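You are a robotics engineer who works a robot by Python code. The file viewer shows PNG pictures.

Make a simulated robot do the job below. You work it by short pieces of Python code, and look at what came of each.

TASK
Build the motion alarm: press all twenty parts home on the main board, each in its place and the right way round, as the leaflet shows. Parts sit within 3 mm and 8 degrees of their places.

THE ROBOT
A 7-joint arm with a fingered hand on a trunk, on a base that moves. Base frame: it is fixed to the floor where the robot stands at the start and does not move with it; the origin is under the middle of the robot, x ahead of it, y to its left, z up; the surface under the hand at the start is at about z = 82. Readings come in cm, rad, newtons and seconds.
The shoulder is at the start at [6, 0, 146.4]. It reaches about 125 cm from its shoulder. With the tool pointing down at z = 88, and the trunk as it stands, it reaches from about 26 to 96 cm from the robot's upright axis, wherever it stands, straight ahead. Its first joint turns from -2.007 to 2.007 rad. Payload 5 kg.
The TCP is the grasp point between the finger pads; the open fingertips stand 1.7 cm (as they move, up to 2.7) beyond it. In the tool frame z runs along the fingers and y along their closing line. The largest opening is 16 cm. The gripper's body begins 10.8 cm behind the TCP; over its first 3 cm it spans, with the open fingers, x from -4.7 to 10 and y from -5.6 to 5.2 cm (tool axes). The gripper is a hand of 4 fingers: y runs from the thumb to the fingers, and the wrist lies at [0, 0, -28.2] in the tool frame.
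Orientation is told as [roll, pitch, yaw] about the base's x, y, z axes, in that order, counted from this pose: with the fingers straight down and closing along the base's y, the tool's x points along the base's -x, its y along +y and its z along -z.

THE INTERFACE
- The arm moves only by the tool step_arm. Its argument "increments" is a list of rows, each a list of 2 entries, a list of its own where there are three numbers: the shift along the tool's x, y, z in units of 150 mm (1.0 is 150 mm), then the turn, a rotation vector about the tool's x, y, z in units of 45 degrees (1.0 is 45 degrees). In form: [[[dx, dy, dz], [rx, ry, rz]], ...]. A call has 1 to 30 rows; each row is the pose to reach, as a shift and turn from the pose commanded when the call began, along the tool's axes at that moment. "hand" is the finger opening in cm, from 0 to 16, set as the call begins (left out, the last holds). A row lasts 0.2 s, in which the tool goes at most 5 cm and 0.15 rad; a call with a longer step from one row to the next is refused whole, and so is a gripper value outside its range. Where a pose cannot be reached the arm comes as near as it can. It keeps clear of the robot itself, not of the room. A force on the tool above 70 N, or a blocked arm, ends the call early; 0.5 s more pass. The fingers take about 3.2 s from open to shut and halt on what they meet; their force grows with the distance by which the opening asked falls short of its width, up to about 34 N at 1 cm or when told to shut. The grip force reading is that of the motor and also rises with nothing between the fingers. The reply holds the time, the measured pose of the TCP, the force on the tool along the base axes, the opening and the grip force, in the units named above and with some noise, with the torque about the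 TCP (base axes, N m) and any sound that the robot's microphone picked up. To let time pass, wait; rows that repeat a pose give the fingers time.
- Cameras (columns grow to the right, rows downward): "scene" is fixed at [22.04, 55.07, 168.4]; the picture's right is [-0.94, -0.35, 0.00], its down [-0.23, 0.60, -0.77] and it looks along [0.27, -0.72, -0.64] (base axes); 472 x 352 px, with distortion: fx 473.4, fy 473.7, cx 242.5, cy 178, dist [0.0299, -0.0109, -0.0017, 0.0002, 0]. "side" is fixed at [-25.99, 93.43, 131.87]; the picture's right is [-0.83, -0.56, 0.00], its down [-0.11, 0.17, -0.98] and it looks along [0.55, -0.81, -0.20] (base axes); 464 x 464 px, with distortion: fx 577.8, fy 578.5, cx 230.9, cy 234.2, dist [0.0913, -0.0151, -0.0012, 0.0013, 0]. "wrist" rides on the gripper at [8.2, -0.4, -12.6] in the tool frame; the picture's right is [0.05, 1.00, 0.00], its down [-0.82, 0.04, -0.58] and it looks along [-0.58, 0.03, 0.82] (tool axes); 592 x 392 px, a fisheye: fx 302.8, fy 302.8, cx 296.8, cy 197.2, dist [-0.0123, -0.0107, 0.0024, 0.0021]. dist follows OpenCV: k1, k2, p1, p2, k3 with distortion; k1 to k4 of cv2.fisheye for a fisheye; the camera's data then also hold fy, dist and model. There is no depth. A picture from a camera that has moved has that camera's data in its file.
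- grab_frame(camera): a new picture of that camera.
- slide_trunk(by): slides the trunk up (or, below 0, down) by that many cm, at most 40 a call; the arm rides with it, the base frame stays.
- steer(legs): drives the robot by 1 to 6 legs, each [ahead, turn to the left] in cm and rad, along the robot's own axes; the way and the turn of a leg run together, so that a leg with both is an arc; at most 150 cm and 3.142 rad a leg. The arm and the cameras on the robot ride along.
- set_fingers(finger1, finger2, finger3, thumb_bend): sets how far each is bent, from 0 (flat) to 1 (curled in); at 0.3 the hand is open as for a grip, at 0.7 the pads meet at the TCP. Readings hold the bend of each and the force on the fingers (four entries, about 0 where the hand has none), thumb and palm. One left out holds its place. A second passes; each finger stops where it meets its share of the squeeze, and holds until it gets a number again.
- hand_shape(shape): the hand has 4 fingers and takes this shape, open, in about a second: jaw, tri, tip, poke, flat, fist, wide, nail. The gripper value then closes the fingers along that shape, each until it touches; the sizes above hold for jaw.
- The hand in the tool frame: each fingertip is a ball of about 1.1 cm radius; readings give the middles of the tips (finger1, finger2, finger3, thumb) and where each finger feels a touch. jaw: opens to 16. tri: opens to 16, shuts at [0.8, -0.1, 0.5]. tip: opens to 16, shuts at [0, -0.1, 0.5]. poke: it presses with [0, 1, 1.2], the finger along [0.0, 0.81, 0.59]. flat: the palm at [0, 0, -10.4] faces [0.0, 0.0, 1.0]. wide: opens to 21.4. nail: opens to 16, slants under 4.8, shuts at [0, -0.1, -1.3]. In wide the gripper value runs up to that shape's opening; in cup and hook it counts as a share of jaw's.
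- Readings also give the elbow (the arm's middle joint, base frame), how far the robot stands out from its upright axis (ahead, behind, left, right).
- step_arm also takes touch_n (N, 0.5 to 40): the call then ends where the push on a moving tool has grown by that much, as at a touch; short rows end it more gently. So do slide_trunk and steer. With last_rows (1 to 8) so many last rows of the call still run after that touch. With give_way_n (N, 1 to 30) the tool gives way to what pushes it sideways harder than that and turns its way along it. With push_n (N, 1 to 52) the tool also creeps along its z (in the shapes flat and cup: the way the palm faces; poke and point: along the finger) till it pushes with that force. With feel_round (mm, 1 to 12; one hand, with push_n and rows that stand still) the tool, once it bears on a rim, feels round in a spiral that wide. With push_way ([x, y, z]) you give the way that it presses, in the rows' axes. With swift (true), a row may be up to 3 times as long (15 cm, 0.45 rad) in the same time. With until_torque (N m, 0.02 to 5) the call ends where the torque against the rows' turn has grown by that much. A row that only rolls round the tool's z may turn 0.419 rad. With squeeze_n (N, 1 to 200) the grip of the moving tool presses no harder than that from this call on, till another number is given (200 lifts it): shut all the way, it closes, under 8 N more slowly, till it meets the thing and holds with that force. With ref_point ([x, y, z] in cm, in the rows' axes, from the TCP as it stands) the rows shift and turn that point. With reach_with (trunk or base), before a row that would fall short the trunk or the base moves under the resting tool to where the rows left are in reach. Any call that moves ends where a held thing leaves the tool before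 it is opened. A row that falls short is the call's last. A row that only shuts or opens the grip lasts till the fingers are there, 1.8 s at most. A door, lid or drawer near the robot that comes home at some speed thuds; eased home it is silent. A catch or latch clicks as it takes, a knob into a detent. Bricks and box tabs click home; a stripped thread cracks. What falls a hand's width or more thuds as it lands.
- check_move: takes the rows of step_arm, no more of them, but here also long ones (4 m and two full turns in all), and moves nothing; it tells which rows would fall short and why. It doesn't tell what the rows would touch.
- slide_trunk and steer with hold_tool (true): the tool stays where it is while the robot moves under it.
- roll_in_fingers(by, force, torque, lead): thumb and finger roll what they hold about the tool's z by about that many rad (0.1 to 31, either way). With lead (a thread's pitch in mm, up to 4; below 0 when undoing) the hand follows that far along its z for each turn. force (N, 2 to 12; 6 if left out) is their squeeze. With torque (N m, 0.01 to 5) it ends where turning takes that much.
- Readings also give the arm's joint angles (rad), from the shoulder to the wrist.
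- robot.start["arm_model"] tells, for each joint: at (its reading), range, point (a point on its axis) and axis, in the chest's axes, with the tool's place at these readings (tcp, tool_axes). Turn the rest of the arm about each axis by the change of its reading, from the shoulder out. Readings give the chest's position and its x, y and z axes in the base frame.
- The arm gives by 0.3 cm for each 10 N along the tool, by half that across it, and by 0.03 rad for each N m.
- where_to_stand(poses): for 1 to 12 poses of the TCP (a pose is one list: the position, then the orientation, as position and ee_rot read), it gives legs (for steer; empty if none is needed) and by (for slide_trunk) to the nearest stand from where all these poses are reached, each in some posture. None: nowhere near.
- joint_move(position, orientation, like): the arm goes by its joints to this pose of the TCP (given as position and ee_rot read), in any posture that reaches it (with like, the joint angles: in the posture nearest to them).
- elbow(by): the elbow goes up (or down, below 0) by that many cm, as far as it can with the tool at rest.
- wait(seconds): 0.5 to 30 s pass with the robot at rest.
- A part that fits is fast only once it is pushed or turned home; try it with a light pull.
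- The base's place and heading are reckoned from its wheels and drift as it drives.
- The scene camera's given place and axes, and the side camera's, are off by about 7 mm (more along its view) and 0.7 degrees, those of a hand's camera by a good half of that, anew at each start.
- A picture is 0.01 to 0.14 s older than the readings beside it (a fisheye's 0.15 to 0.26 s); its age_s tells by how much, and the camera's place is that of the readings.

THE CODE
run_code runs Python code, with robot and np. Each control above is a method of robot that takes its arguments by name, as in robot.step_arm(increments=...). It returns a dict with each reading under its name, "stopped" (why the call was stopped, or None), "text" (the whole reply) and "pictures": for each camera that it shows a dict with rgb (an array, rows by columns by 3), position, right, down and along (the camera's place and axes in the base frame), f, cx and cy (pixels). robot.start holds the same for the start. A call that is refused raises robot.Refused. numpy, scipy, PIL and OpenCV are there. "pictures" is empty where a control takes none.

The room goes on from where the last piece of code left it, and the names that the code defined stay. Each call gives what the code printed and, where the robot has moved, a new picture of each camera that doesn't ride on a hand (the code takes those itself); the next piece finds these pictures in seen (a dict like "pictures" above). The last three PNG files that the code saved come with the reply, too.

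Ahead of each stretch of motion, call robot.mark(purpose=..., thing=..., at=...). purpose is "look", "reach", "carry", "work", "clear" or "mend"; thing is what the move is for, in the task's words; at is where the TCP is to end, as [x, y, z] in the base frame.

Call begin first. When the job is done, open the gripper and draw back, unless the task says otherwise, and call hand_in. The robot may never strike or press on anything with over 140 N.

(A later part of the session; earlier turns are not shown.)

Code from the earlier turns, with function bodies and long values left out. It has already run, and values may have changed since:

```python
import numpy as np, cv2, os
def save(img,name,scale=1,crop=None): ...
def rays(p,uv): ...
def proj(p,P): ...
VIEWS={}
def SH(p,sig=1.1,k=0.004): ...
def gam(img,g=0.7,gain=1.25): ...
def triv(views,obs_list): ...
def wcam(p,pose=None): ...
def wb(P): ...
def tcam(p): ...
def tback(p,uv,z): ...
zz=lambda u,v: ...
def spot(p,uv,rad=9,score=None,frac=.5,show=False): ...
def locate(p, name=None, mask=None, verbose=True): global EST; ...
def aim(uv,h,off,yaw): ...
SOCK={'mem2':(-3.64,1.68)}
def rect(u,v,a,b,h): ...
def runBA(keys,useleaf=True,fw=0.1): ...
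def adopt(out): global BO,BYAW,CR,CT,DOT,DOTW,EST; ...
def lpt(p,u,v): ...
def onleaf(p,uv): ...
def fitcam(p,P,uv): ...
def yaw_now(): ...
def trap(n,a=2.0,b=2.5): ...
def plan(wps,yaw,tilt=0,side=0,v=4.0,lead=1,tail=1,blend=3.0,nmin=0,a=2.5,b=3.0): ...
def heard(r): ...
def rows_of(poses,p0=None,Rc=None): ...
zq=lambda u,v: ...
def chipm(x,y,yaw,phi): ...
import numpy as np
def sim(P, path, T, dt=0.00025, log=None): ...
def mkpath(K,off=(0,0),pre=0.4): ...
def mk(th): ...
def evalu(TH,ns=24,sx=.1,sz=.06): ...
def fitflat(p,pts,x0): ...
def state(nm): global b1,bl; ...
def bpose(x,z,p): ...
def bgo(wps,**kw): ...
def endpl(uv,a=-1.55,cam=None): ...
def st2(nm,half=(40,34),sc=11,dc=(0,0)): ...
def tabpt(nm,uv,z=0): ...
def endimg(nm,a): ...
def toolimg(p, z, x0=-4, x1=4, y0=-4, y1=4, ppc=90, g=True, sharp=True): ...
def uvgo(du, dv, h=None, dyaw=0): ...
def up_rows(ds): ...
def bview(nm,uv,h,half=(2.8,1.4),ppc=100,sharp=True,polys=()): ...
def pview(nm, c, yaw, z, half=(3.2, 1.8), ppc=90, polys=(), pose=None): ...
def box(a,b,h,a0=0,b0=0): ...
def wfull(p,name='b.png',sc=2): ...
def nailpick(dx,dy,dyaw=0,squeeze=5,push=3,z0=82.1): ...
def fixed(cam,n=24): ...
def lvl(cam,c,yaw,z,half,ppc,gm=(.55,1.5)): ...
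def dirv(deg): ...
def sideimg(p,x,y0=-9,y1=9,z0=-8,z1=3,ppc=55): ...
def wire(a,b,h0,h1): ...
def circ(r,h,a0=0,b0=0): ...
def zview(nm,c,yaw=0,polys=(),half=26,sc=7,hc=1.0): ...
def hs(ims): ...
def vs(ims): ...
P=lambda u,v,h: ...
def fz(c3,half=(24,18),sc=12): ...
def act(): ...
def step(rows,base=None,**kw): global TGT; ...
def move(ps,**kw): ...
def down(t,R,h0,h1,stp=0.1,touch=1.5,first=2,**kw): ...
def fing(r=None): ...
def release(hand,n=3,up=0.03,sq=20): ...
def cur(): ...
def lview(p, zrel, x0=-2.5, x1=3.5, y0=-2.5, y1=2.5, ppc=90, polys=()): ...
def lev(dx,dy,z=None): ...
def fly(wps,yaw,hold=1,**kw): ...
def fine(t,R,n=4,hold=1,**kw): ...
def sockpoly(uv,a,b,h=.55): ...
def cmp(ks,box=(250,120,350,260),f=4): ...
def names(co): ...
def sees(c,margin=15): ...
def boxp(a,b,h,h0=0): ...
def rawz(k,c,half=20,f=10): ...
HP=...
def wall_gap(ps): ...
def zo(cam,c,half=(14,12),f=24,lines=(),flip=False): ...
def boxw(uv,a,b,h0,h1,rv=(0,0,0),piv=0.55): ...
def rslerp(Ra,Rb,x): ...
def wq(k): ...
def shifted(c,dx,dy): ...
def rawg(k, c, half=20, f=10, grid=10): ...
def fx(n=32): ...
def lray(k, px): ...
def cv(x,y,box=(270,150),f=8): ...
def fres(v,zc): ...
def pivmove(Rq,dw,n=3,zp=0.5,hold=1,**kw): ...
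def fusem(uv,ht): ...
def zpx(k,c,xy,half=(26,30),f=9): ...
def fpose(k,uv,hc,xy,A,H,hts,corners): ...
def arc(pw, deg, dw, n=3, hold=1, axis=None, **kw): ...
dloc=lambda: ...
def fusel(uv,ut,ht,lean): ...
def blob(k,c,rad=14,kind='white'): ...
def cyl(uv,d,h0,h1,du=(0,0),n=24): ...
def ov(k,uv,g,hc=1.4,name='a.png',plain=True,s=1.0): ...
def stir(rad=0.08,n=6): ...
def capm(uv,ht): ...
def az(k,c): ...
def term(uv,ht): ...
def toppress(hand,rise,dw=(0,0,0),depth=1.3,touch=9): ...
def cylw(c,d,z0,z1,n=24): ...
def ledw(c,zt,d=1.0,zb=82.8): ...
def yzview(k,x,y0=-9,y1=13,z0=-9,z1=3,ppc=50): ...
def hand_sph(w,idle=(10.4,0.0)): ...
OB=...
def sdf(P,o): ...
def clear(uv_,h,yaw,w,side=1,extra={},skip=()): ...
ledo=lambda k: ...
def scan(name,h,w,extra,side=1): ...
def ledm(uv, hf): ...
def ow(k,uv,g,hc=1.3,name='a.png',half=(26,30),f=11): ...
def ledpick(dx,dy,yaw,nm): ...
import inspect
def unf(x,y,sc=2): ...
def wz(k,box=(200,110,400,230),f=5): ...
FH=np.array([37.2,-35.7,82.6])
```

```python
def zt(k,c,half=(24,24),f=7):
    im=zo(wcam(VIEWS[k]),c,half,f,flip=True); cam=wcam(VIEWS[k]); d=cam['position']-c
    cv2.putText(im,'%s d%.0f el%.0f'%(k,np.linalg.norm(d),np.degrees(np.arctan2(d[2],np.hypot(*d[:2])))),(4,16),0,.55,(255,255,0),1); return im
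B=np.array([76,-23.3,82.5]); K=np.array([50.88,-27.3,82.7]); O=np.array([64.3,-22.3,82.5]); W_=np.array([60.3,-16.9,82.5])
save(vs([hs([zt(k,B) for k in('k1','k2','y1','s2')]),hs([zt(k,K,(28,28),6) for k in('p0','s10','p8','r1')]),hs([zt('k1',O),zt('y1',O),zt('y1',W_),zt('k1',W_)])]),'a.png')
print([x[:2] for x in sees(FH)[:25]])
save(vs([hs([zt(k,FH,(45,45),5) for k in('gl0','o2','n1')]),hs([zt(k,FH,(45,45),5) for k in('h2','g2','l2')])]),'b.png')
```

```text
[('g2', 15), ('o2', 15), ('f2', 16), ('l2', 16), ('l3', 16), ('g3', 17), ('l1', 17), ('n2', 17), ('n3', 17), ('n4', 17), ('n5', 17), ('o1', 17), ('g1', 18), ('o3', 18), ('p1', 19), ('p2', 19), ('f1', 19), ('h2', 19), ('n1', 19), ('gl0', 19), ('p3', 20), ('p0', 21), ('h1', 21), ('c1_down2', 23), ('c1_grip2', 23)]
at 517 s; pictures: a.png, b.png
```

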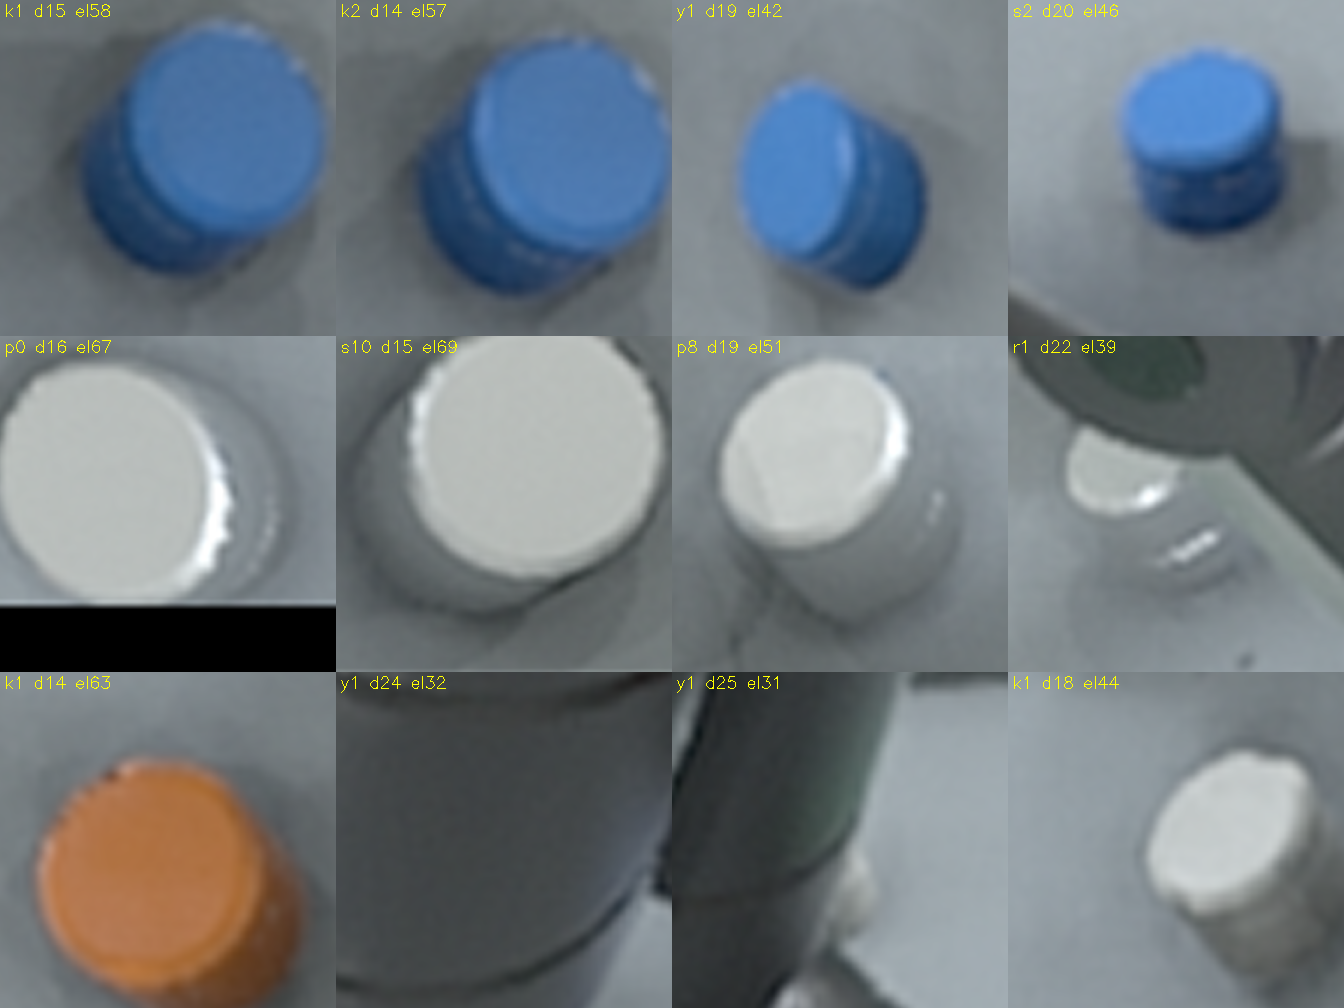

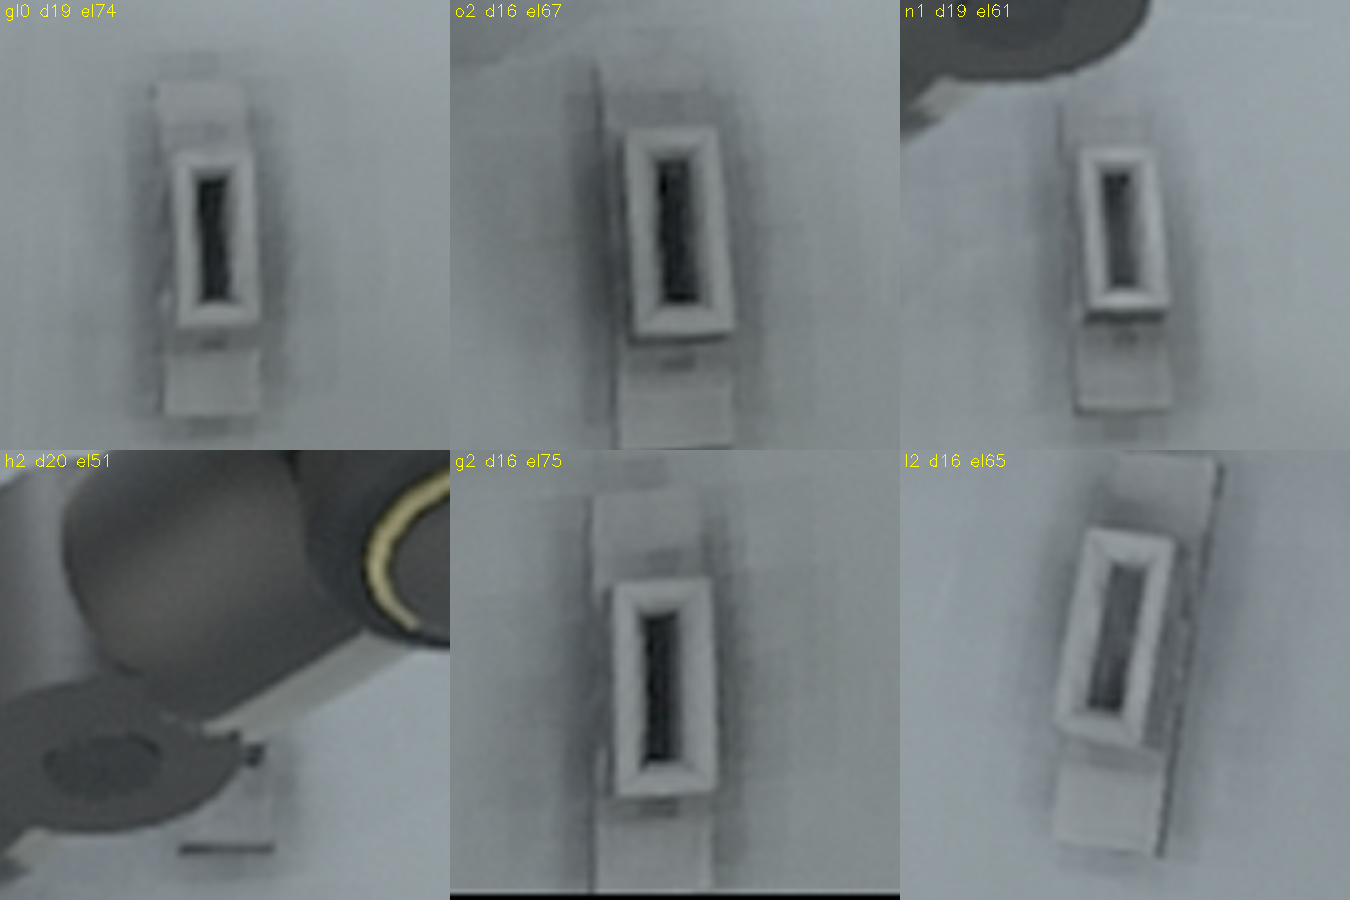

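```python
def unz(k,c,xy,half=(45,45),f=5):
    cam=wcam(VIEWS[k]); uv=proj(cam,np.array([c]))[0]; x,y=xy
    return np.array([(2*half[0]*f-1-x)/f-half[0]+uv[0],(2*half[1]*f-1-y)/f-half[1]+uv[1]])
# top corners: order (+75 dir left, +75 right, -75 right, -75 left), base corners likewise
obs={'gl0':[(174,151),(251,148),(259,323),(179,327),(158,83),(244,82),(261,414),(165,416)],
'o2':[(626-450,131),(717-450,127),(735-450,331),(635-450,337),None,None,None,None],
'n1':[(1079-900,148),(1155-900,147),(1169-900,307),(1087-900,310),None,None,(1172-900,408),(1078-900,408)],
'g2':[(614-450,582-450),(710-450,577-450),(717-450,792-450),(617-450,797-450),(595-450,494-450),(695-450,487-450),None,None],
'l2':[(1143-900,749-450),(1057-900,729-450),(1087-900,527-450),(1176-900,538-450),(1157-900,856-450),(1054-900,836-450),None,(1218-900,460-450)]}
V={k:wcam(VIEWS[k]) for k in obs}
ol=[{k:unz(k,FH,v[i]) for k,v in obs.items() if v[i] is not None} for i in range(8)]
X,res=triv(V,ol); print(X.round(2)); print({k:np.abs(v).mean().round(1) for k,v in res.items()})
print(X[:4].mean(0),np.linalg.norm(X[0]-X[1]),np.linalg.norm(X[2]-X[3]),np.linalg.norm(X[0]-X[3]),np.linalg.norm(X[1]-X[2]))
d=(X[0]+X[1]-X[2]-X[3]); print(np.degrees(np.arctan2(d[1],d[0])))
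save(hs([pview(k,X[:4].mean(0),75.6,X[:4,2].mean(),half=(2.4,1.2),ppc=130) for k in('g2','l2')]),'a.png')
```

```text
[[ 36.79 -34.73  83.15]
 [ 37.7  -34.99  83.23]
 [ 37.16 -37.09  83.25]
 [ 36.22 -36.85  83.2 ]
 [ 36.86 -33.72  82.98]
 [ 37.92 -33.99  82.98]
 [ 36.95 -38.18  82.68]
 [ 35.88 -37.87  82.71]]
{'gl0': np.float64(0.5), 'o2': np.float64(0.7), 'n1': np.float64(0.4), 'g2': np.float64(1.3), 'l2': np.float64(0.8)}
[ 36.96900413 -35.91445832  83.20553947] 0.945981018672826 0.9745965791342538 2.1896181751124226 2.1684716170291445
75.17295857805159
at 517 s; pictures: a.png
```

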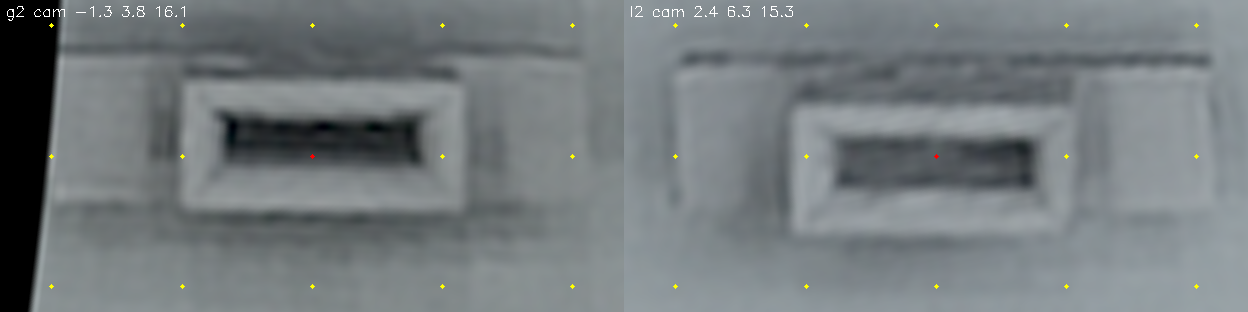

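```python
ks=[k for k,p in VIEWS.items() if p.get('read') is not None and p['read'].get('shape')=='nail']
print([(k,VIEWS[k]['read']['gripper_width']) for k in ks])
def wz2(k,f=10,box=(235,165,360,225)):
    p=VIEWS[k]; im=np.ascontiguousarray(p['rgb'][::-1,::-1]).astype(np.float32); x0,y0,x1,y1=box
    im=im[y0:y1,x0:x1]; im=gam(im.clip(0,255),.6,1.3)
    im=cv2.resize(im.astype(np.uint8),None,fx=f,fy=f,interpolation=cv2.INTER_LANCZOS4); cv2.putText(im,k,(5,20),0,.7,(255,255,0),2); return im
save(vs([wz2(k) for k in('k0','d0')]),'a.png')
save(vs([wz2(k) for k in('k1','k3')]),'b.png')
save(vs([wz2(k) for k in('d8','p11')]),'c.png')
```

```text
[('c1_nail', 16.01), ('c1_hover', 3.06), ('c1_again', 15.99), ('c1_down2', 2.7), ('c1_grip2', 0.69), ('c1_lift', 0.66), ('c1_over', 0.62), ('c1_rel', 2.01), ('c1_prepress', 0.68), ('c1_touch', 0.52), ('c2_a', 2.5), ('c2_b', 2.5), ('c2_down', 2.61), ('c2_grip', 0.94), ('c2_over', 0.0), ('c2_fell', 0.0), ('y0', 2.65), ('y1', 2.65), ('y2', 0.73), ('y3', 0.74), ('y4', 0.74), ('y5', 0.74), ('y6', 0.73), ('y7', 0.74), ('y8', 1.79), ('y9', 0.01), ('y10', 0.01), ('y11', 0.78), ('k0', 2.89), ('k1', 2.89), ('k2', 1.63), ('k3', 0.52), ('k4', 2.78), ('k5', 1.01), ('k6', 0.87), ('k7', 0.86), ('k8', 0.87), ('k9', 0.87), ('k10', 0.88), ('d0', 4.7), ('d1', 4.7), ('d2', 2.5), ('d3', 2.38), ('d4', 2.33), ('d5', 2.33), ('d6', 2.34), ('d7', 3.57), ('m0', 3.7), ('m1', 2.54), ('m2', 0.97), ('m3', 0.37), ('m4', 0.35), ('m5', 0.42), ('m6', 0.43), ('d8', 0.88), ('p0', 4.46), ('p1', 4.05), ('p2', 1.71), ('p3', 1.59), ('p4', 1.56), ('p5', 1.56), ('p6', 1.56), ('p7', 1.55), ('p8', 1.54), ('p9', 1.55), ('p10', 3.21), ('p11', 3.23)]
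at 517 s; pictures: a.png, b.png, c.png
```

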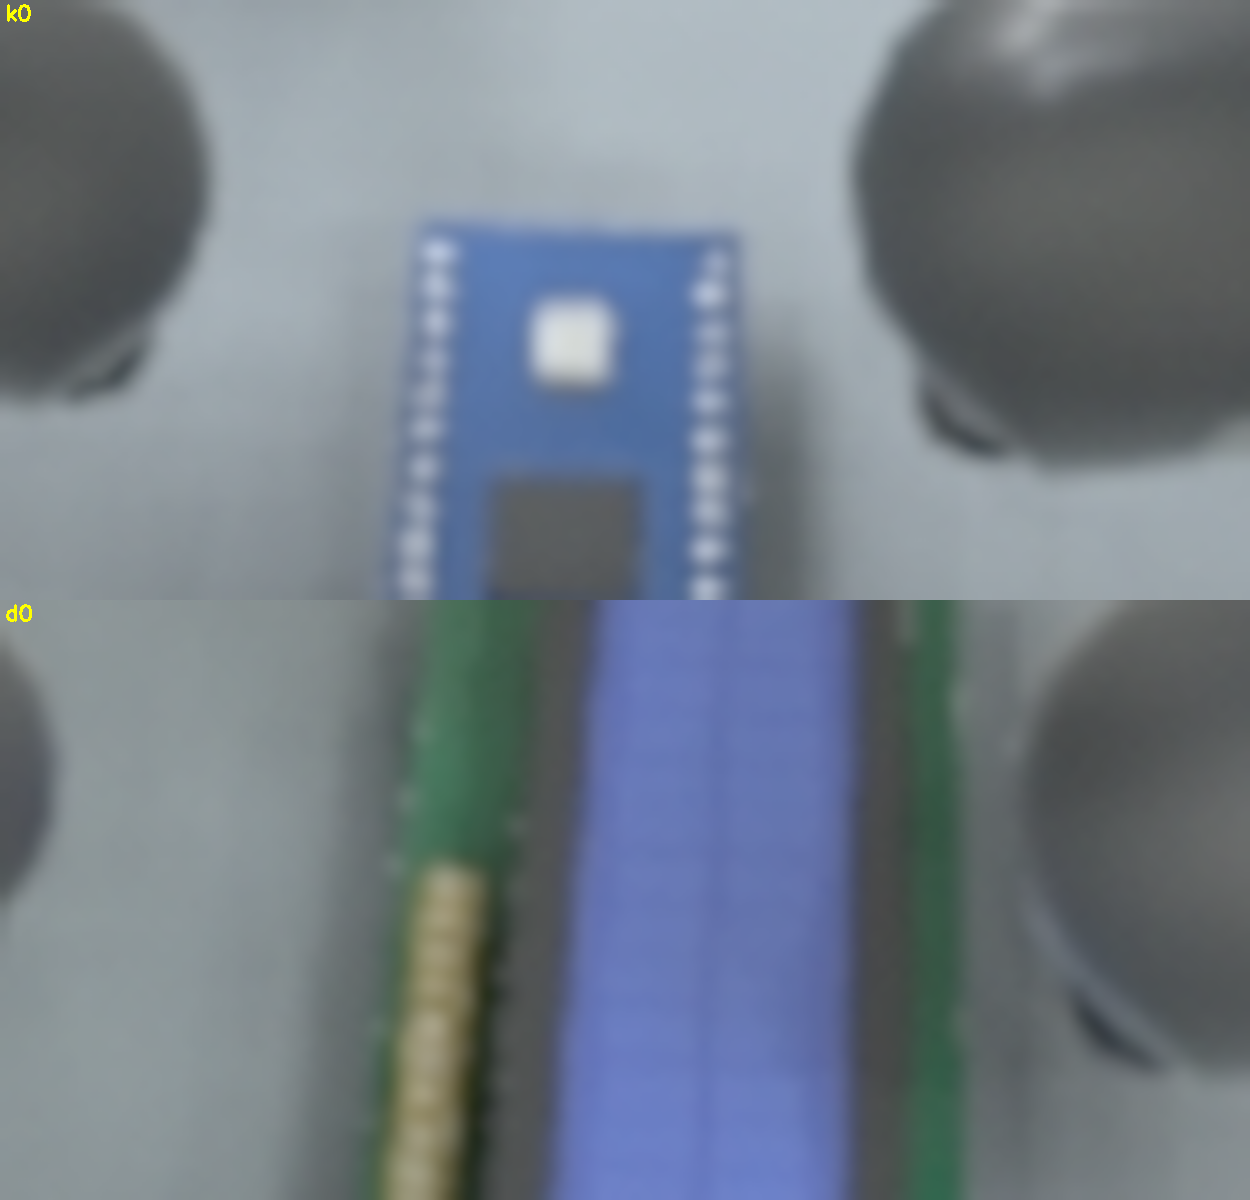

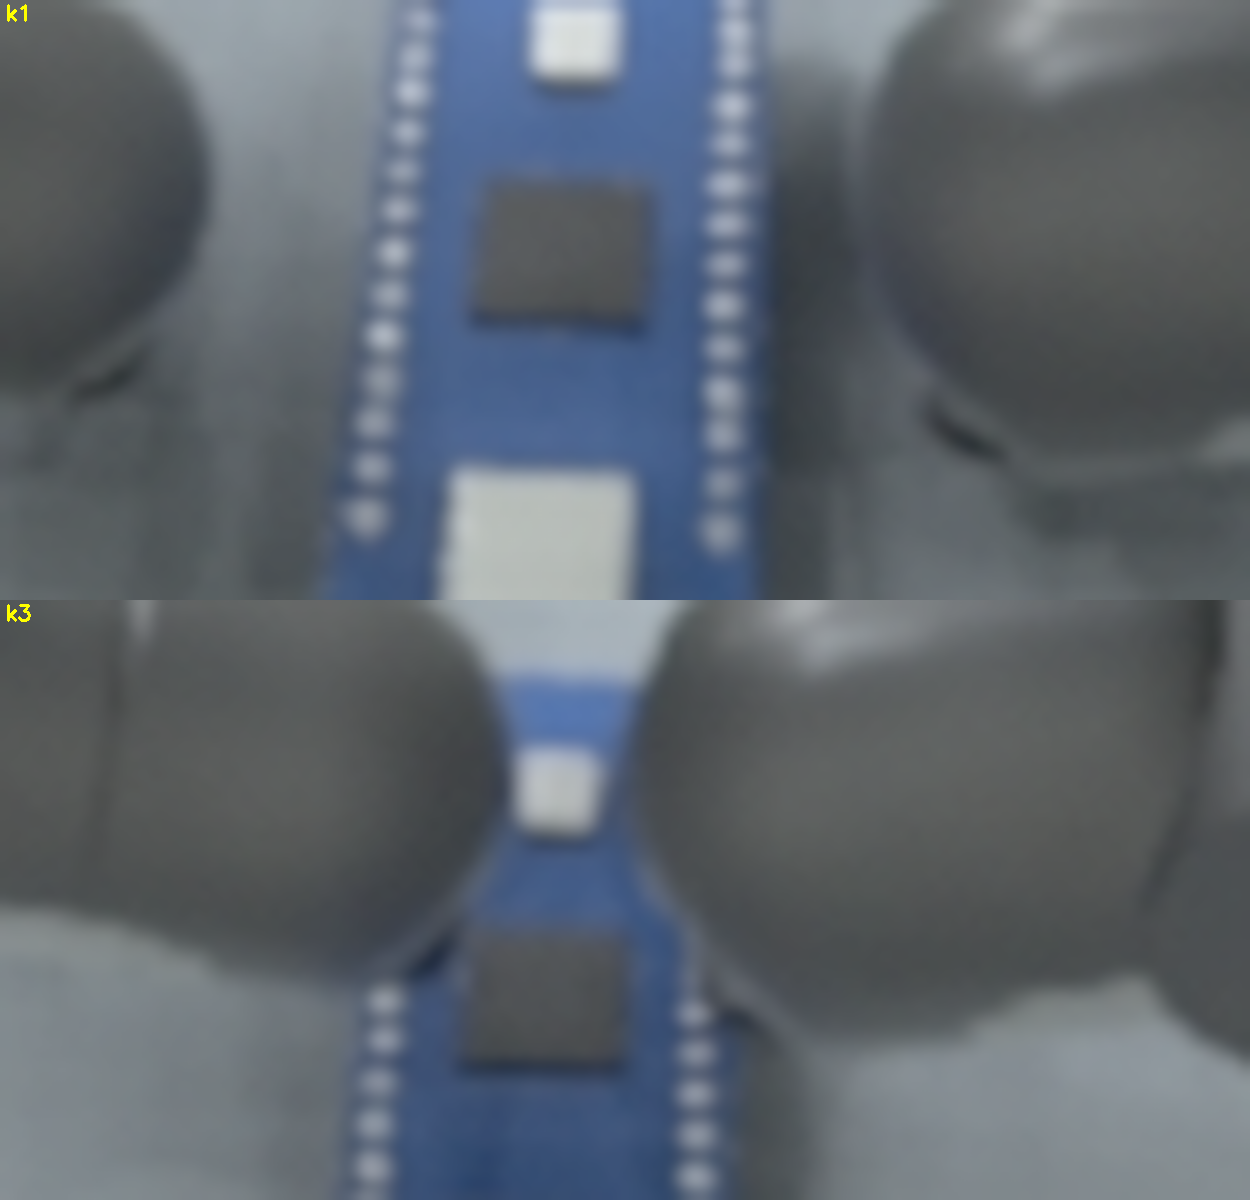

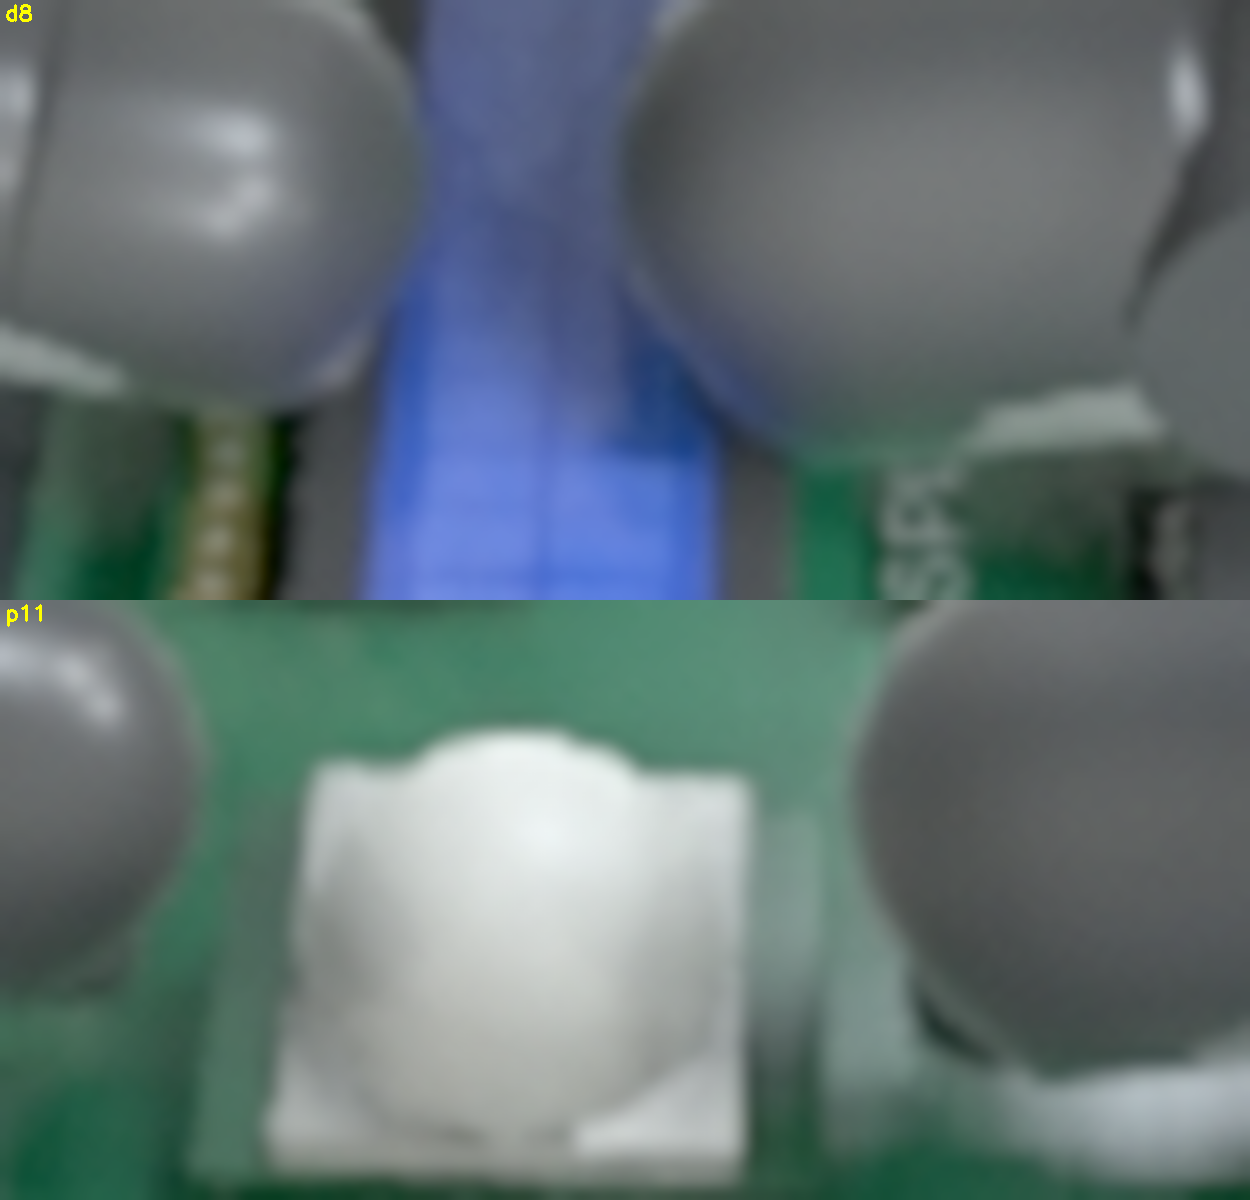

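```python
def tool_pt(k,xy,z,f=10,box=(235,165)):
    p=VIEWS[k]; cam=wcam(p); t,R_=p['pose']
    uv=np.array([[591-((xy[0]+.5)/f-.5+box[0]),391-((xy[1]+.5)/f-.5+box[1])]])
    d=rays(cam,uv)[0]@R_; o=(cam['position']-t)@R_
    return o+d*(z-o[2])/d[2]
for z in(0,.15,.3):
    print(z,tool_pt('k0',(145,385),z).round(2),tool_pt('k0',(922,435),z).round(2),tool_pt('p11',(128,390),z).round(2),tool_pt('p11',(922,440),z).round(2))
print('balls',tool_pt('k0',(210,180),-1.24).round(2),tool_pt('k0',(853,170),-1.43).round(2),tool_pt('p11',(205,170),-1.1).round(2),tool_pt('p11',(855,200),-1.35).round(2))
for k in ['c1_down2','c1_grip2','c1_lift','c2_down','c2_grip','y1','y2','y3','k1','k2','k4','k5','d1','d2','p1','p2','c2_fell','y9']:
    r=VIEWS[k]['read']; print(k,r['position'],r['ft_force'],r['gripper_width'],r['grasp_force'],r['fingertips'][1],r['fingertips'][3],r['finger forces'],r.get('touch'))
save(vs([wz2(k) for k in('c2_fell','c1_lift')]),'a.png')
wfull(VIEWS['k0'],'b.png')
```

```text
0 [0.39 1.93 0.  ] [ 0.49 -1.99  0.  ] [0.42 2.01 0.  ] [ 0.52 -1.99  0.  ]
0.15 [0.29 1.96 0.15] [ 0.4  -2.01  0.15] [0.32 2.05 0.15] [ 0.43 -2.01  0.15]
0.3 [0.19 1.99 0.3 ] [ 0.3  -2.02  0.3 ] [0.23 2.08 0.3 ] [ 0.33 -2.02  0.3 ]
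balls [ 0.01  1.51 -1.24] [-0.05 -1.55 -1.43] [-0.16  1.57 -1.1 ] [ 0.07 -1.56 -1.35]
c1_down2 [42.46, -53.81, 81.85] [-0.4, 0.3, 2.3] 2.7 0.1 [-0.09, 2.3, -1.26] [-0.05, -2.6, -1.34] [0.0, 1.2, 0.0, 0.1, 0.0, 0.0] [None, [0.28, 1.87, -0.05], None, None]
c1_grip2 [42.5, -53.45, 82.0] [0.4, 2.7, 6.2] 0.69 4.4 [-0.01, 1.23, -1.23] [-0.08, -1.98, -1.38] [3.1, 3.8, 2.8, 0.1, 3.6, 0.0] [[2.95, 11.37, 0.22], [-0.1, 0.37, -0.81], [-3.0, 11.39, 0.16], [0.02, -1.0, -0.88]]
c1_lift [42.36, -53.56, 85.85] [0.5, 0.6, 0.6] 0.66 4.7 [-0.04, 1.21, -1.1] [-0.08, -1.98, -1.38] [0.1, 4.2, 0.0, 0.1, 4.1, 0.0] [None, [0.02, 0.39, -0.72], None, [0.02, -0.9, -0.81]]
c2_down [79.35, -4.72, 81.86] [-0.3, 0.0, 0.6] 2.61 0.1 [-0.01, 2.3, -1.16] [-0.01, -2.59, -1.34] [0.0, 0.0, 0.1, 0.0, 0.1, 0.1] None
c2_grip [79.49, -4.61, 81.85] [0.2, -0.9, 3.5] 0.94 4.7 [-0.04, 1.31, -1.14] [0.04, -1.9, -1.39] [2.2, 2.8, 1.3, 0.0, 2.9, 0.0] [[3.01, 11.75, -0.04], [-0.09, 0.51, -0.93], [-2.97, 11.96, 0.01], [0.0, -0.96, -0.87]]
y1 [72.42, -8.32, 82.6] [-0.2, -0.2, -0.1] 2.65 0.0 [-0.03, 2.29, -1.16] [0.0, -2.57, -1.39] [0.0, 0.1, 0.0, 0.0, 0.0, 0.1] None
y2 [72.22, -8.44, 82.03] [0.0, -1.9, 6.6] 0.73 5.0 [0.0, 1.22, -1.23] [0.0, -1.9, -1.39] [3.2, 3.8, 3.0, 0.1, 3.8, 0.0] [[2.96, 11.47, 0.22], [0.09, 0.5, -0.67], [-3.01, 11.41, 0.25], [0.02, -0.76, -0.74]]
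y3 [72.31, -8.32, 84.3] [0.3, -0.7, 1.3] 0.74 5.2 [0.0, 1.22, -1.23] [0.0, -1.9, -1.39] [0.0, 3.7, 0.0, 0.0, 3.7, 0.1] [None, [0.1, 0.44, -0.7], None, [-0.07, -0.95, -0.74]]
k1 [69.63, -18.09, 82.4] [-0.1, -0.2, 0.3] 2.89 0.1 [0.05, 2.48, -1.24] [-0.09, -2.81, -1.43] [0.0, 0.0, 0.0, 0.1, 0.0, 0.0] None
k2 [69.7, -17.97, 81.85] [-0.9, 0.1, 5.2] 1.63 4.7 [0.0, 1.69, -1.25] [-0.07, -2.25, -1.44] [3.2, 3.2, 1.1, 0.0, 3.0, 0.1] [[2.93, 11.81, -0.14], [0.05, 0.88, -0.97], [-3.0, 11.8, -0.01], [-0.09, -1.2, -0.98]]
k4 [69.76, -17.89, 82.26] [-1.3, -0.6, 1.2] 2.78 0.0 [-0.06, 2.44, -1.22] [0.01, -2.73, -1.48] [0.7, 0.0, 0.0, 0.0, 0.0, 0.1] [[3.01, 11.74, 0.24], None, None, None]
k5 [69.57, -17.84, 82.31] [-2.3, -0.3, 4.5] 1.01 5.0 [0.06, 1.39, -1.19] [-0.02, -1.82, -1.43] [1.7, 4.1, 2.5, 0.1, 4.2, 0.1] [[3.02, 11.09, 0.49], [-0.02, 0.72, -0.42], [-3.02, 11.0, 0.4], [-0.04, -1.21, -0.43]]
d1 [27.88, -54.58, 82.1] [0.2, 0.0, 0.6] 4.7 0.0 [-0.04, 3.25, -1.19] [0.01, -3.71, -1.42] [0.0, 0.1, 0.0, 0.0, 0.0, 0.0] None
d2 [28.0, -54.77, 82.46] [0.2, 0.6, 7.3] 2.5 4.7 [-0.01, 2.12, -1.2] [0.03, -2.72, -1.42] [2.1, 4.8, 2.1, 0.0, 4.5, 0.0] [[2.96, 10.86, 0.65], [0.01, 1.64, -0.41], [-2.99, 10.89, 0.68], [-0.04, -2.04, -0.37]]
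p1 [40.34, -29.99, 82.09] [-0.3, -0.1, -0.2] 4.05 0.0 [0.0, 3.08, -1.1] [0.02, -3.41, -1.41] [0.1, 0.0, 0.1, 0.0, 0.0, 0.1] None
p2 [40.55, -30.23, 82.6] [1.0, -1.7, 8.1] 1.71 5.2 [-0.05, 1.74, -1.2] [0.06, -2.26, -1.48] [2.9, 5.6, 1.9, 0.0, 5.2, 0.1] [[3.06, 10.67, 0.77], [0.0, 1.18, -0.21], [-2.92, 10.78, 0.7], [0.05, -1.72, -0.62]]
c2_fell [69.9, -3.41, 87.45] [0.7, -0.6, -0.1] 0.0 1.4 [-0.05, 0.79, -1.19] [-0.08, -1.3, -1.29] [0.0, 0.0, 0.0, 0.0, 0.0, 0.0] None
y9 [52.48, -0.28, 84.32] [-0.7, -0.2, 1.4] 0.01 4.9 [-0.03, 0.78, -1.2] [0.02, -1.14, -1.33] [0.0, 0.1, 0.0, 0.0, 0.0, 0.0] None
at 517 s; pictures: a.png, b.png
```

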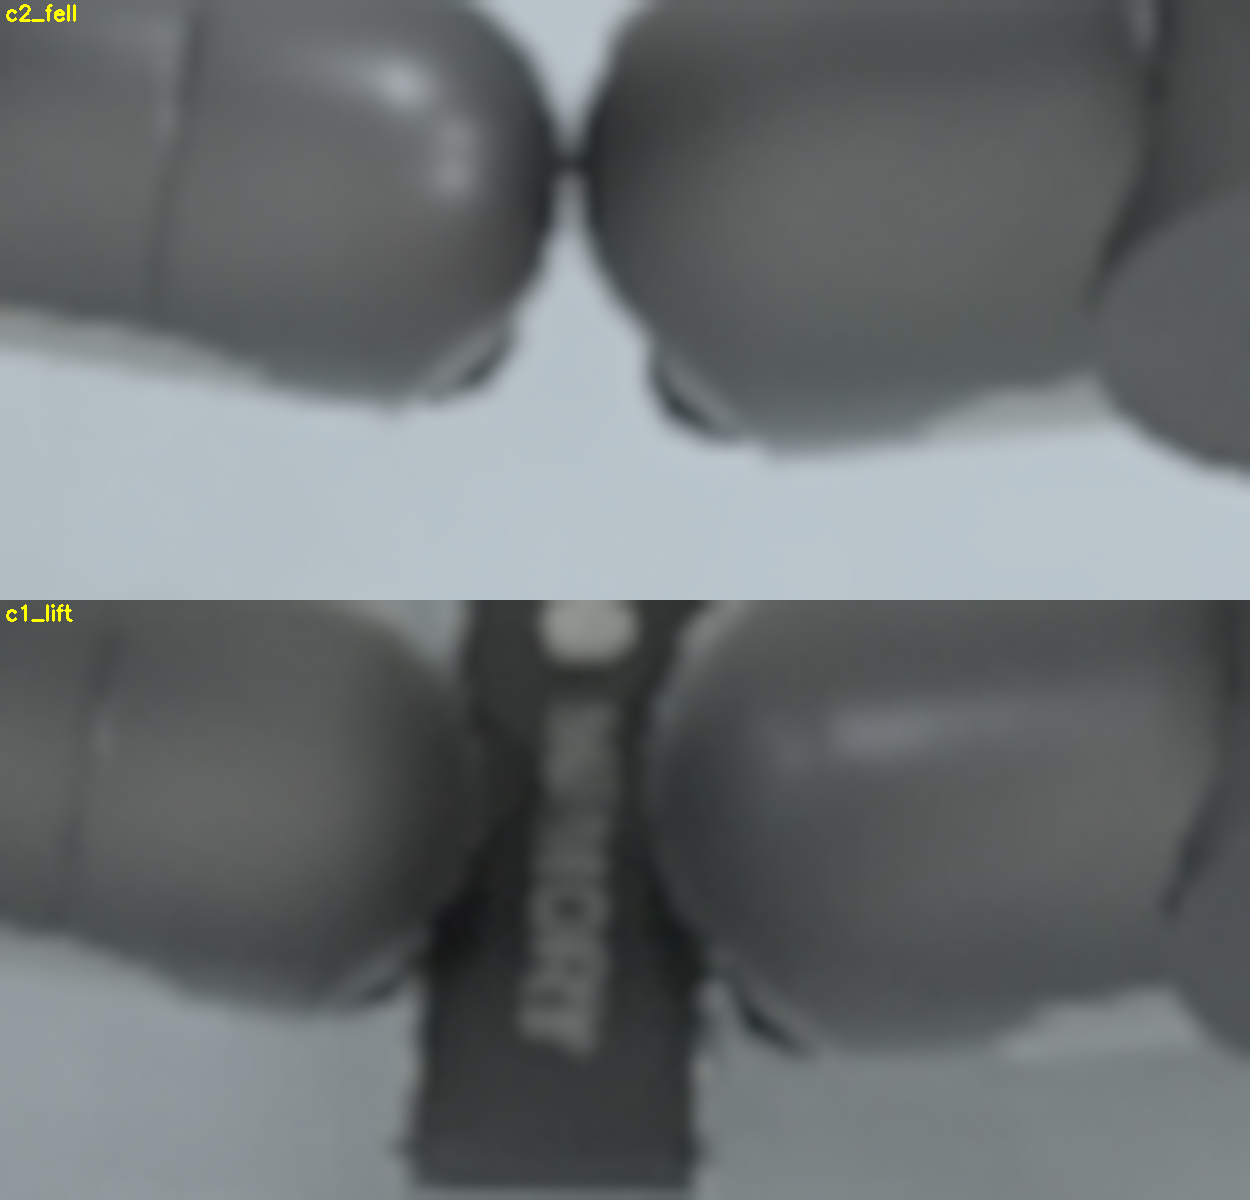

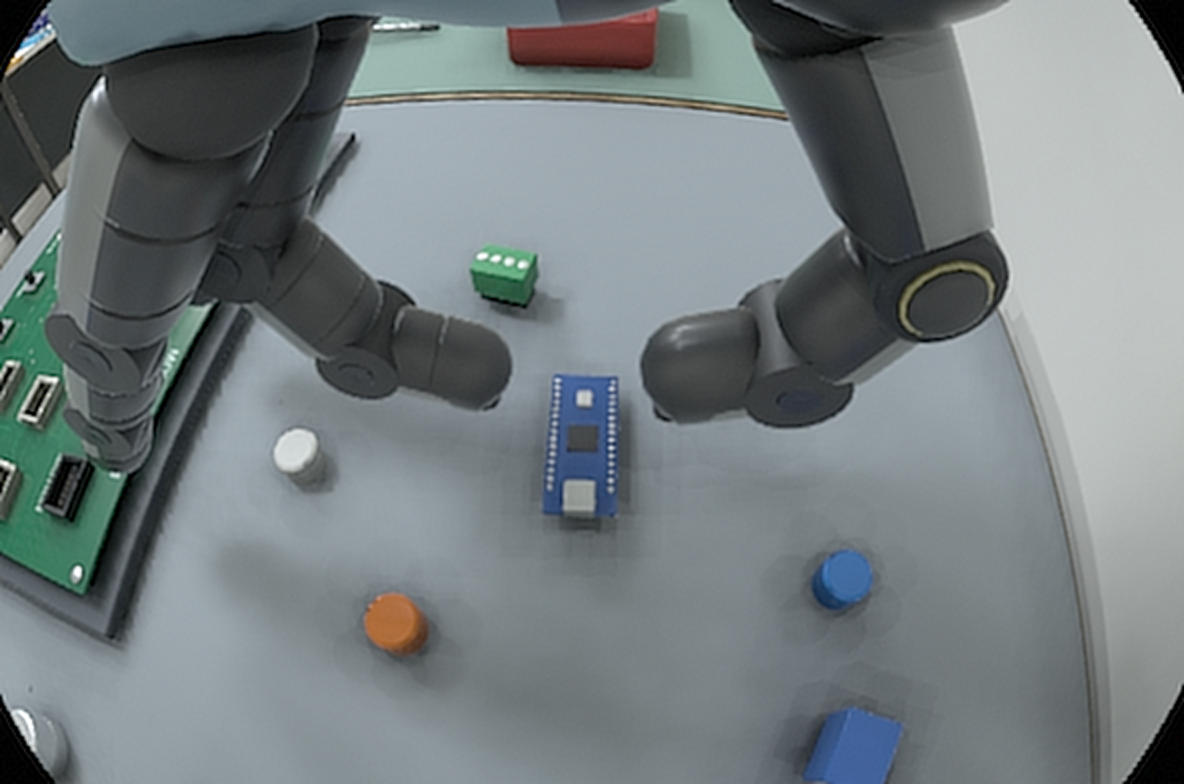

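```python
for k in ['l2','l3','l4','l5','n5','n6','n7','o2','g2','g4','g5','h2','h4']+[k for k in VIEWS if k[0]=='b' and k[1].isdigit()]:
    r=VIEWS[k]['read']; T=r.get('touch')
    s=''
    if T and T[1] and T[3]:
        for i in(1,3):
            d=np.array(T[i])-r['fingertips'][i]; s+=' d=%s'%d.round(2)
    print(k,r['clock'],r['position'],r['ft_force'],r['gripper_width'],r['grasp_force'],r['finger forces'][1],r['finger forces'][4],s)
save(vs([hs([wz(k,(260,185,340,255),6) for k in('l2','l4','n5')]),hs([wz(k,(260,185,340,255),6) for k in('n6','o2','o1')])]),'a.png')
```

```text
l2 474.6 [30.38, -40.62, 84.53] [-0.9, -0.9, 2.0] 0.52 2.7 5.5 3.5  d=[-0.02 -0.51  0.24] d=[0.15 1.03 0.23]
l3 475.5 [30.32, -40.63, 84.88] [-0.2, -0.2, 0.6] 0.5 2.6 3.4 3.5  d=[ 0.06 -0.81 -0.07] d=[0.15 1.02 0.19]
l4 480.2 [44.66, -0.11, 86.95] [-0.1, -0.4, -0.4] 0.5 2.5 3.4 3.4  d=[ 0.01 -0.87 -0.08] d=[0.16 0.99 0.25]
l5 482.4 [44.54, -0.12, 85.97] [0.2, 0.7, 1.2] 0.5 3.0 4.0 3.2  d=[ 0.05 -0.81 -0.02] d=[0.03 1.05 0.14]
n5 498.3 [32.18, -34.04, 84.43] [0.2, 0.0, 1.4] 0.56 2.6 3.5 3.0  d=[ 0.12 -0.76  0.21] d=[0.13 1.08 0.23]
n6 503.1 [45.38, 2.71, 86.94] [0.1, 0.5, -0.3] 0.56 2.9 3.1 3.1  d=[ 0.07 -0.74  0.07] d=[0.1  1.13 0.25]
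n7 506.1 [45.24, 2.89, 85.78] [-0.4, -0.4, 0.6] 0.56 3.1 3.5 3.7  d=[ 0.06 -0.78 -0.1 ] d=[0.21 0.99 0.24]
o2 514.2 [33.11, -30.79, 84.46] [-0.2, -0.7, 0.0] 0.57 2.2 3.3 2.9  d=[ 0.18 -0.78  0.17] d=[0.12 1.22 0.27]
g2 389.7 [33.78, -27.46, 85.36] [-0.3, 0.4, -0.6] 1.34 2.8 2.2 2.1  d=[ 0.25 -0.92 -0.07] d=[0.1  1.22 0.08]
g4 394.2 [48.78, 1.6, 88.17] [-0.2, 0.4, 0.1] 1.24 2.8 2.3 2.4  d=[ 0.18 -0.93 -0.09] d=[0.01 1.2  0.02]
g5 396.5 [48.95, 1.73, 87.02] [0.5, 0.1, -0.5] 1.32 3.0 2.4 2.4  d=[ 0.17 -0.93 -0.08] d=[0.09 1.09 0.05]
h2 407.6 [31.37, -37.32, 85.37] [-0.1, -0.5, 0.4] 1.34 2.7 2.5 2.5  d=[ 0.05 -0.9  -0.07] d=[0.02 1.   0.05]
h4 412.3 [47.79, -2.08, 87.56] [-0.8, -0.2, -0.8] 1.33 3.0 2.4 2.3  d=[-0.05 -0.9  -0.1 ] d=[0.08 0.99 0.11]
b0 238.4 [37.85, -47.97, 86.31] [0.3, -0.6, 0.6] 3.34 0.0 0.0 0.0 
b1 239.4 [37.88, -48.05, 84.2] [0.5, 0.2, -0.5] 3.34 0.0 0.0 0.0 
b2 240.6 [37.96, -47.87, 83.9] [-0.9, 0.4, 0.9] 3.33 0.0 0.0 0.4 
b3 242.1 [37.72, -48.07, 83.95] [0.1, 0.4, 1.1] 1.85 7.0 5.8 6.1  d=[ 0.04 -0.68  0.02] d=[0.01 0.85 0.13]
b4 243.4 [37.75, -48.03, 85.15] [-0.5, 0.4, 0.0] 1.84 6.9 5.8 5.8  d=[ 0.04 -0.78  0.01] d=[0.   0.93 0.02]
b5 246.2 [47.79, -14.59, 88.15] [-0.3, 0.8, 0.0] 0.29 0.0 0.0 0.1
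at 517 s; pictures: a.png
```

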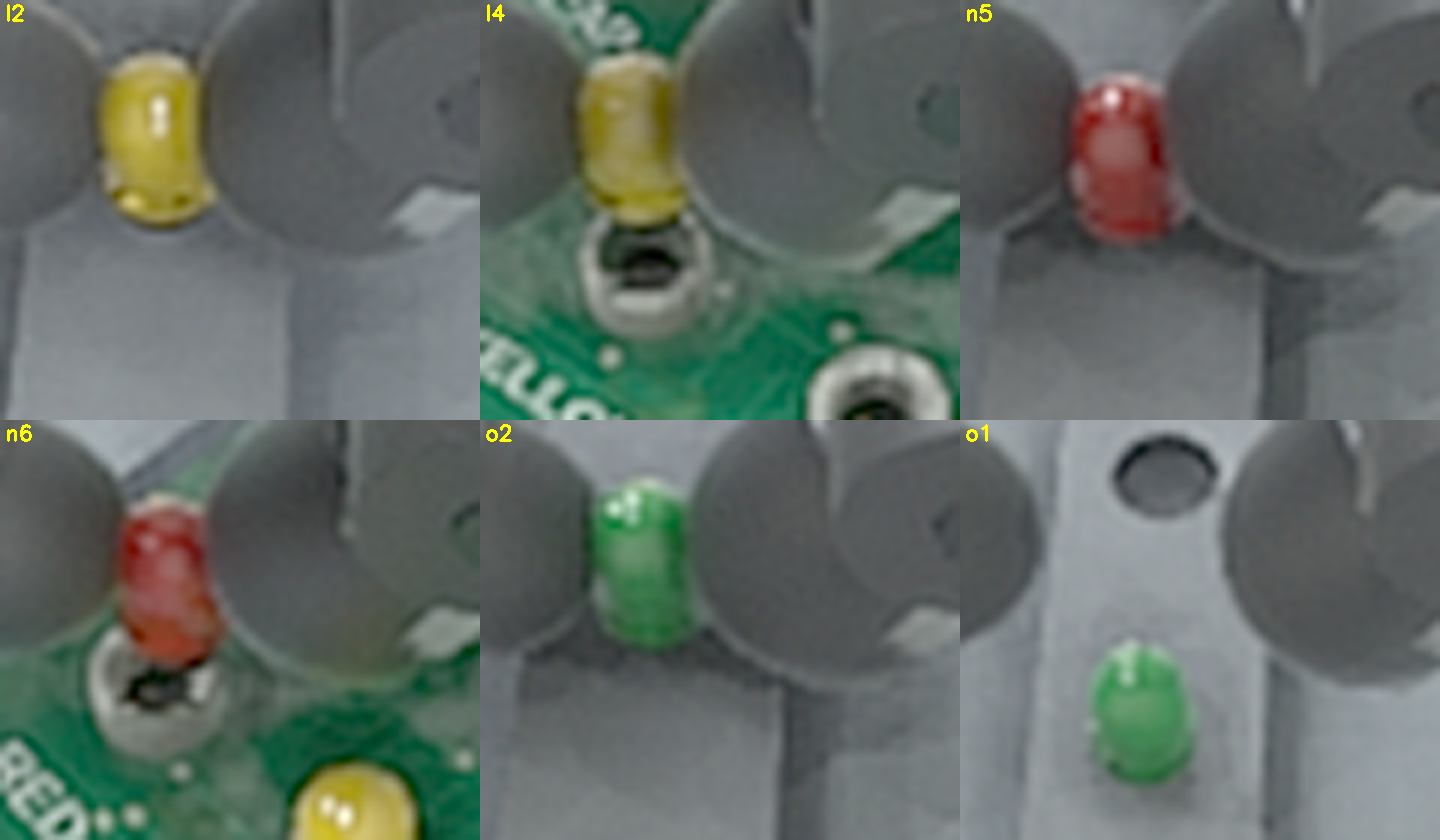

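```python
def tool_px(k,xy,x):
    p=VIEWS[k]; cam=wcam(p); t,R_=p['pose']
    d=rays(cam,np.array([unf(*xy)]))[0]@R_; o=(cam['position']-t)@R_
    return (o+d*(x-o[0])/d[0]).round(2)
print('k0 finger DIP',tool_px('k0',(355,373),1.15),'thumb DIP',tool_px('k0',(799,398),1.3),'thumb PIP',tool_px('k0',(947,300),1.5),'finger PIP',tool_px('k0',(222,272),1.2))
print('gl0 finger DIP',tool_px('gl0',(445,401),1.15),'thumb DIP',tool_px('gl0',(683,405),1.3),'thumb PIP',tool_px('gl0',(842,322),1.5),'finger PIP',tool_px('gl0',(324,292),1.2))
wfull(VIEWS['c2_fell'],'a.png')
wfull(VIEWS['y8'],'b.png')
print(OB); print(HP.shape); print(SOCK)
print(robot.start['arm_model'])
```

```text
k0 finger DIP [ 1.15  4.91 -2.28] thumb DIP [ 1.3  -5.01 -2.2 ] thumb PIP [ 1.5  -6.98 -5.78] finger PIP [ 1.2   6.91 -5.63]
gl0 finger DIP [ 1.15  2.94 -1.3 ] thumb DIP [ 1.3  -2.47 -1.76] thumb PIP [ 1.5  -5.05 -4.95] finger PIP [ 1.2   4.7  -4.98]
{'cap1': ('c', -9.67, -2.1, 0.75, 3.1), 'cap2': ('c', -5.91, -2.1, 0.75, 3.1), 'fuse': ('b', -1.35, -2.1, 0.96, 0.3, 1.87), 'zA': ('b', 5.37, -2.11, 1.0, 0.68, 1.9), 'zB': ('b', 9.49, -2.11, 1.0, 0.68, 1.9), 'r1': ('b', 5.76, 1.64, 0.95, 0.75, 2.05), 'r2': ('b', 9.72, 1.64, 0.95, 0.75, 2.05), 'buz': ('c', 1.43, 1.655, 1.25, 1.8), 'pir': ('b', 8.72, 5.9, 1.3, 1.2, 2.15), 'disp': ('b', -6.68, 5.83, 3.8, 2.1, 1.45), 'ctrl': ('b', 1.99, 5.97, 2.4, 1.0, 1.25), 'm1': ('b', -8.73, 1.66, 2, 1, 0.72), 'm2': ('b', -3.58, 1.66, 2, 1, 0.72), 'sred': ('c', -9.87, -5.84, 0.7, 0.55), 'syellow': ('c', -7.11, -5.84, 0.7, 0.55), 'sgreen': ('c', -4.35, -5.84, 0.7, 0.55), 'parm': ('c', -0.78, -5.85, 0.25, 1.2), 'barm': ('b', -0.78, -5.85, 0.6, 0.6, 0.45), 'ptest': ('c', 2.38, -5.85, 0.25, 1.2), 'btest': ('b', 2.38, -5.85, 0.6, 0.6, 0.45), 'pstop': ('c', 5.52, -5.85, 0.25, 1.2),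 'bstop': ('b', 5.52, -5.85, 0.6, 0.6, 0.45), 'pdelay': ('c', 9.45, -5.85, 0.25, 1.2), 'bdelay': ('b', 9.45, -5.85, 0.6, 0.6, 0.45), 'yellow': ('c', -7.11, -5.84, 0.5, 1.95), 'red': ('c', -9.87, -5.84, 0.5, 1.95)}
(11, 4)
{'mem2': (-3.58, 1.655), 'mem1': (-8.73, 1.66), 'ctrl': (1.99, 5.97), 'motion': (8.76, 5.98), 'sounder': (1.43, 1.655), 'relay1': (5.76, 1.64), 'relay2': (9.72, 1.64), 'zoneA': (5.37, -2.11), 'zoneB': (9.49, -2.11), 'fuse': (-1.35, -2.1), 'cap1': (-9.67, -2.1), 'cap2': (-5.91, -2.1), 'red': (-9.87, -5.84), 'yellow': (-7.11, -5.84), 'green': (-4.35, -5.84), 'arm': (-0.78, -5.85), 'test': (2.38, -5.85), 'stop': (5.52, -5.85), 'delay': (9.45, -5.85), 'disp': (-6.68, 5.83)}
{'at': [-0.93393, 0.48869, -0.37961, 2.09282, 0.30788, 0.61279, -1.22976], 'range': [[-1.95477, 1.95477], [-0.31416, 2.70526], [-2.56563, 2.56563], [0.03491, 2.56563], [-2.86234, 2.86234], [-2.00713, 2.00713], [-3.00197, 3.00197]], 'point': [[5.99, -0.03, -9.99], [5.99, -0.03, 0.01], [10.17, 5.62, 13.23], [23.32, 20.7, 42.21], [34.05, 25.89, 32.51], [51.03, 31.92, 6.87], [51.02, 31.92, -0.13]], 'axis': [[0.0001, 0.0002, -1.0], [-0.804, 0.5947, 0.0001], [0.2791, 0.3773, 0.883], [-0.5521, 0.8154, -0.1739], [0.5418, 0.1924, -0.8182], [-0.3341, 0.9425, 0.0004], [-0.0003, 0.0003, -1.0]], 'slides': [False, False, False, False, False, False, False], 'tcp': [51.02, 31.93, -21.3], 'tool_axes': [[-1.0, 0.0003, 0.0003], [0.0003, 1.0, 0.0003], [-0.0003, 0.0003, -1.0]]}
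at 517 s; pictures: a.png, b.png
```

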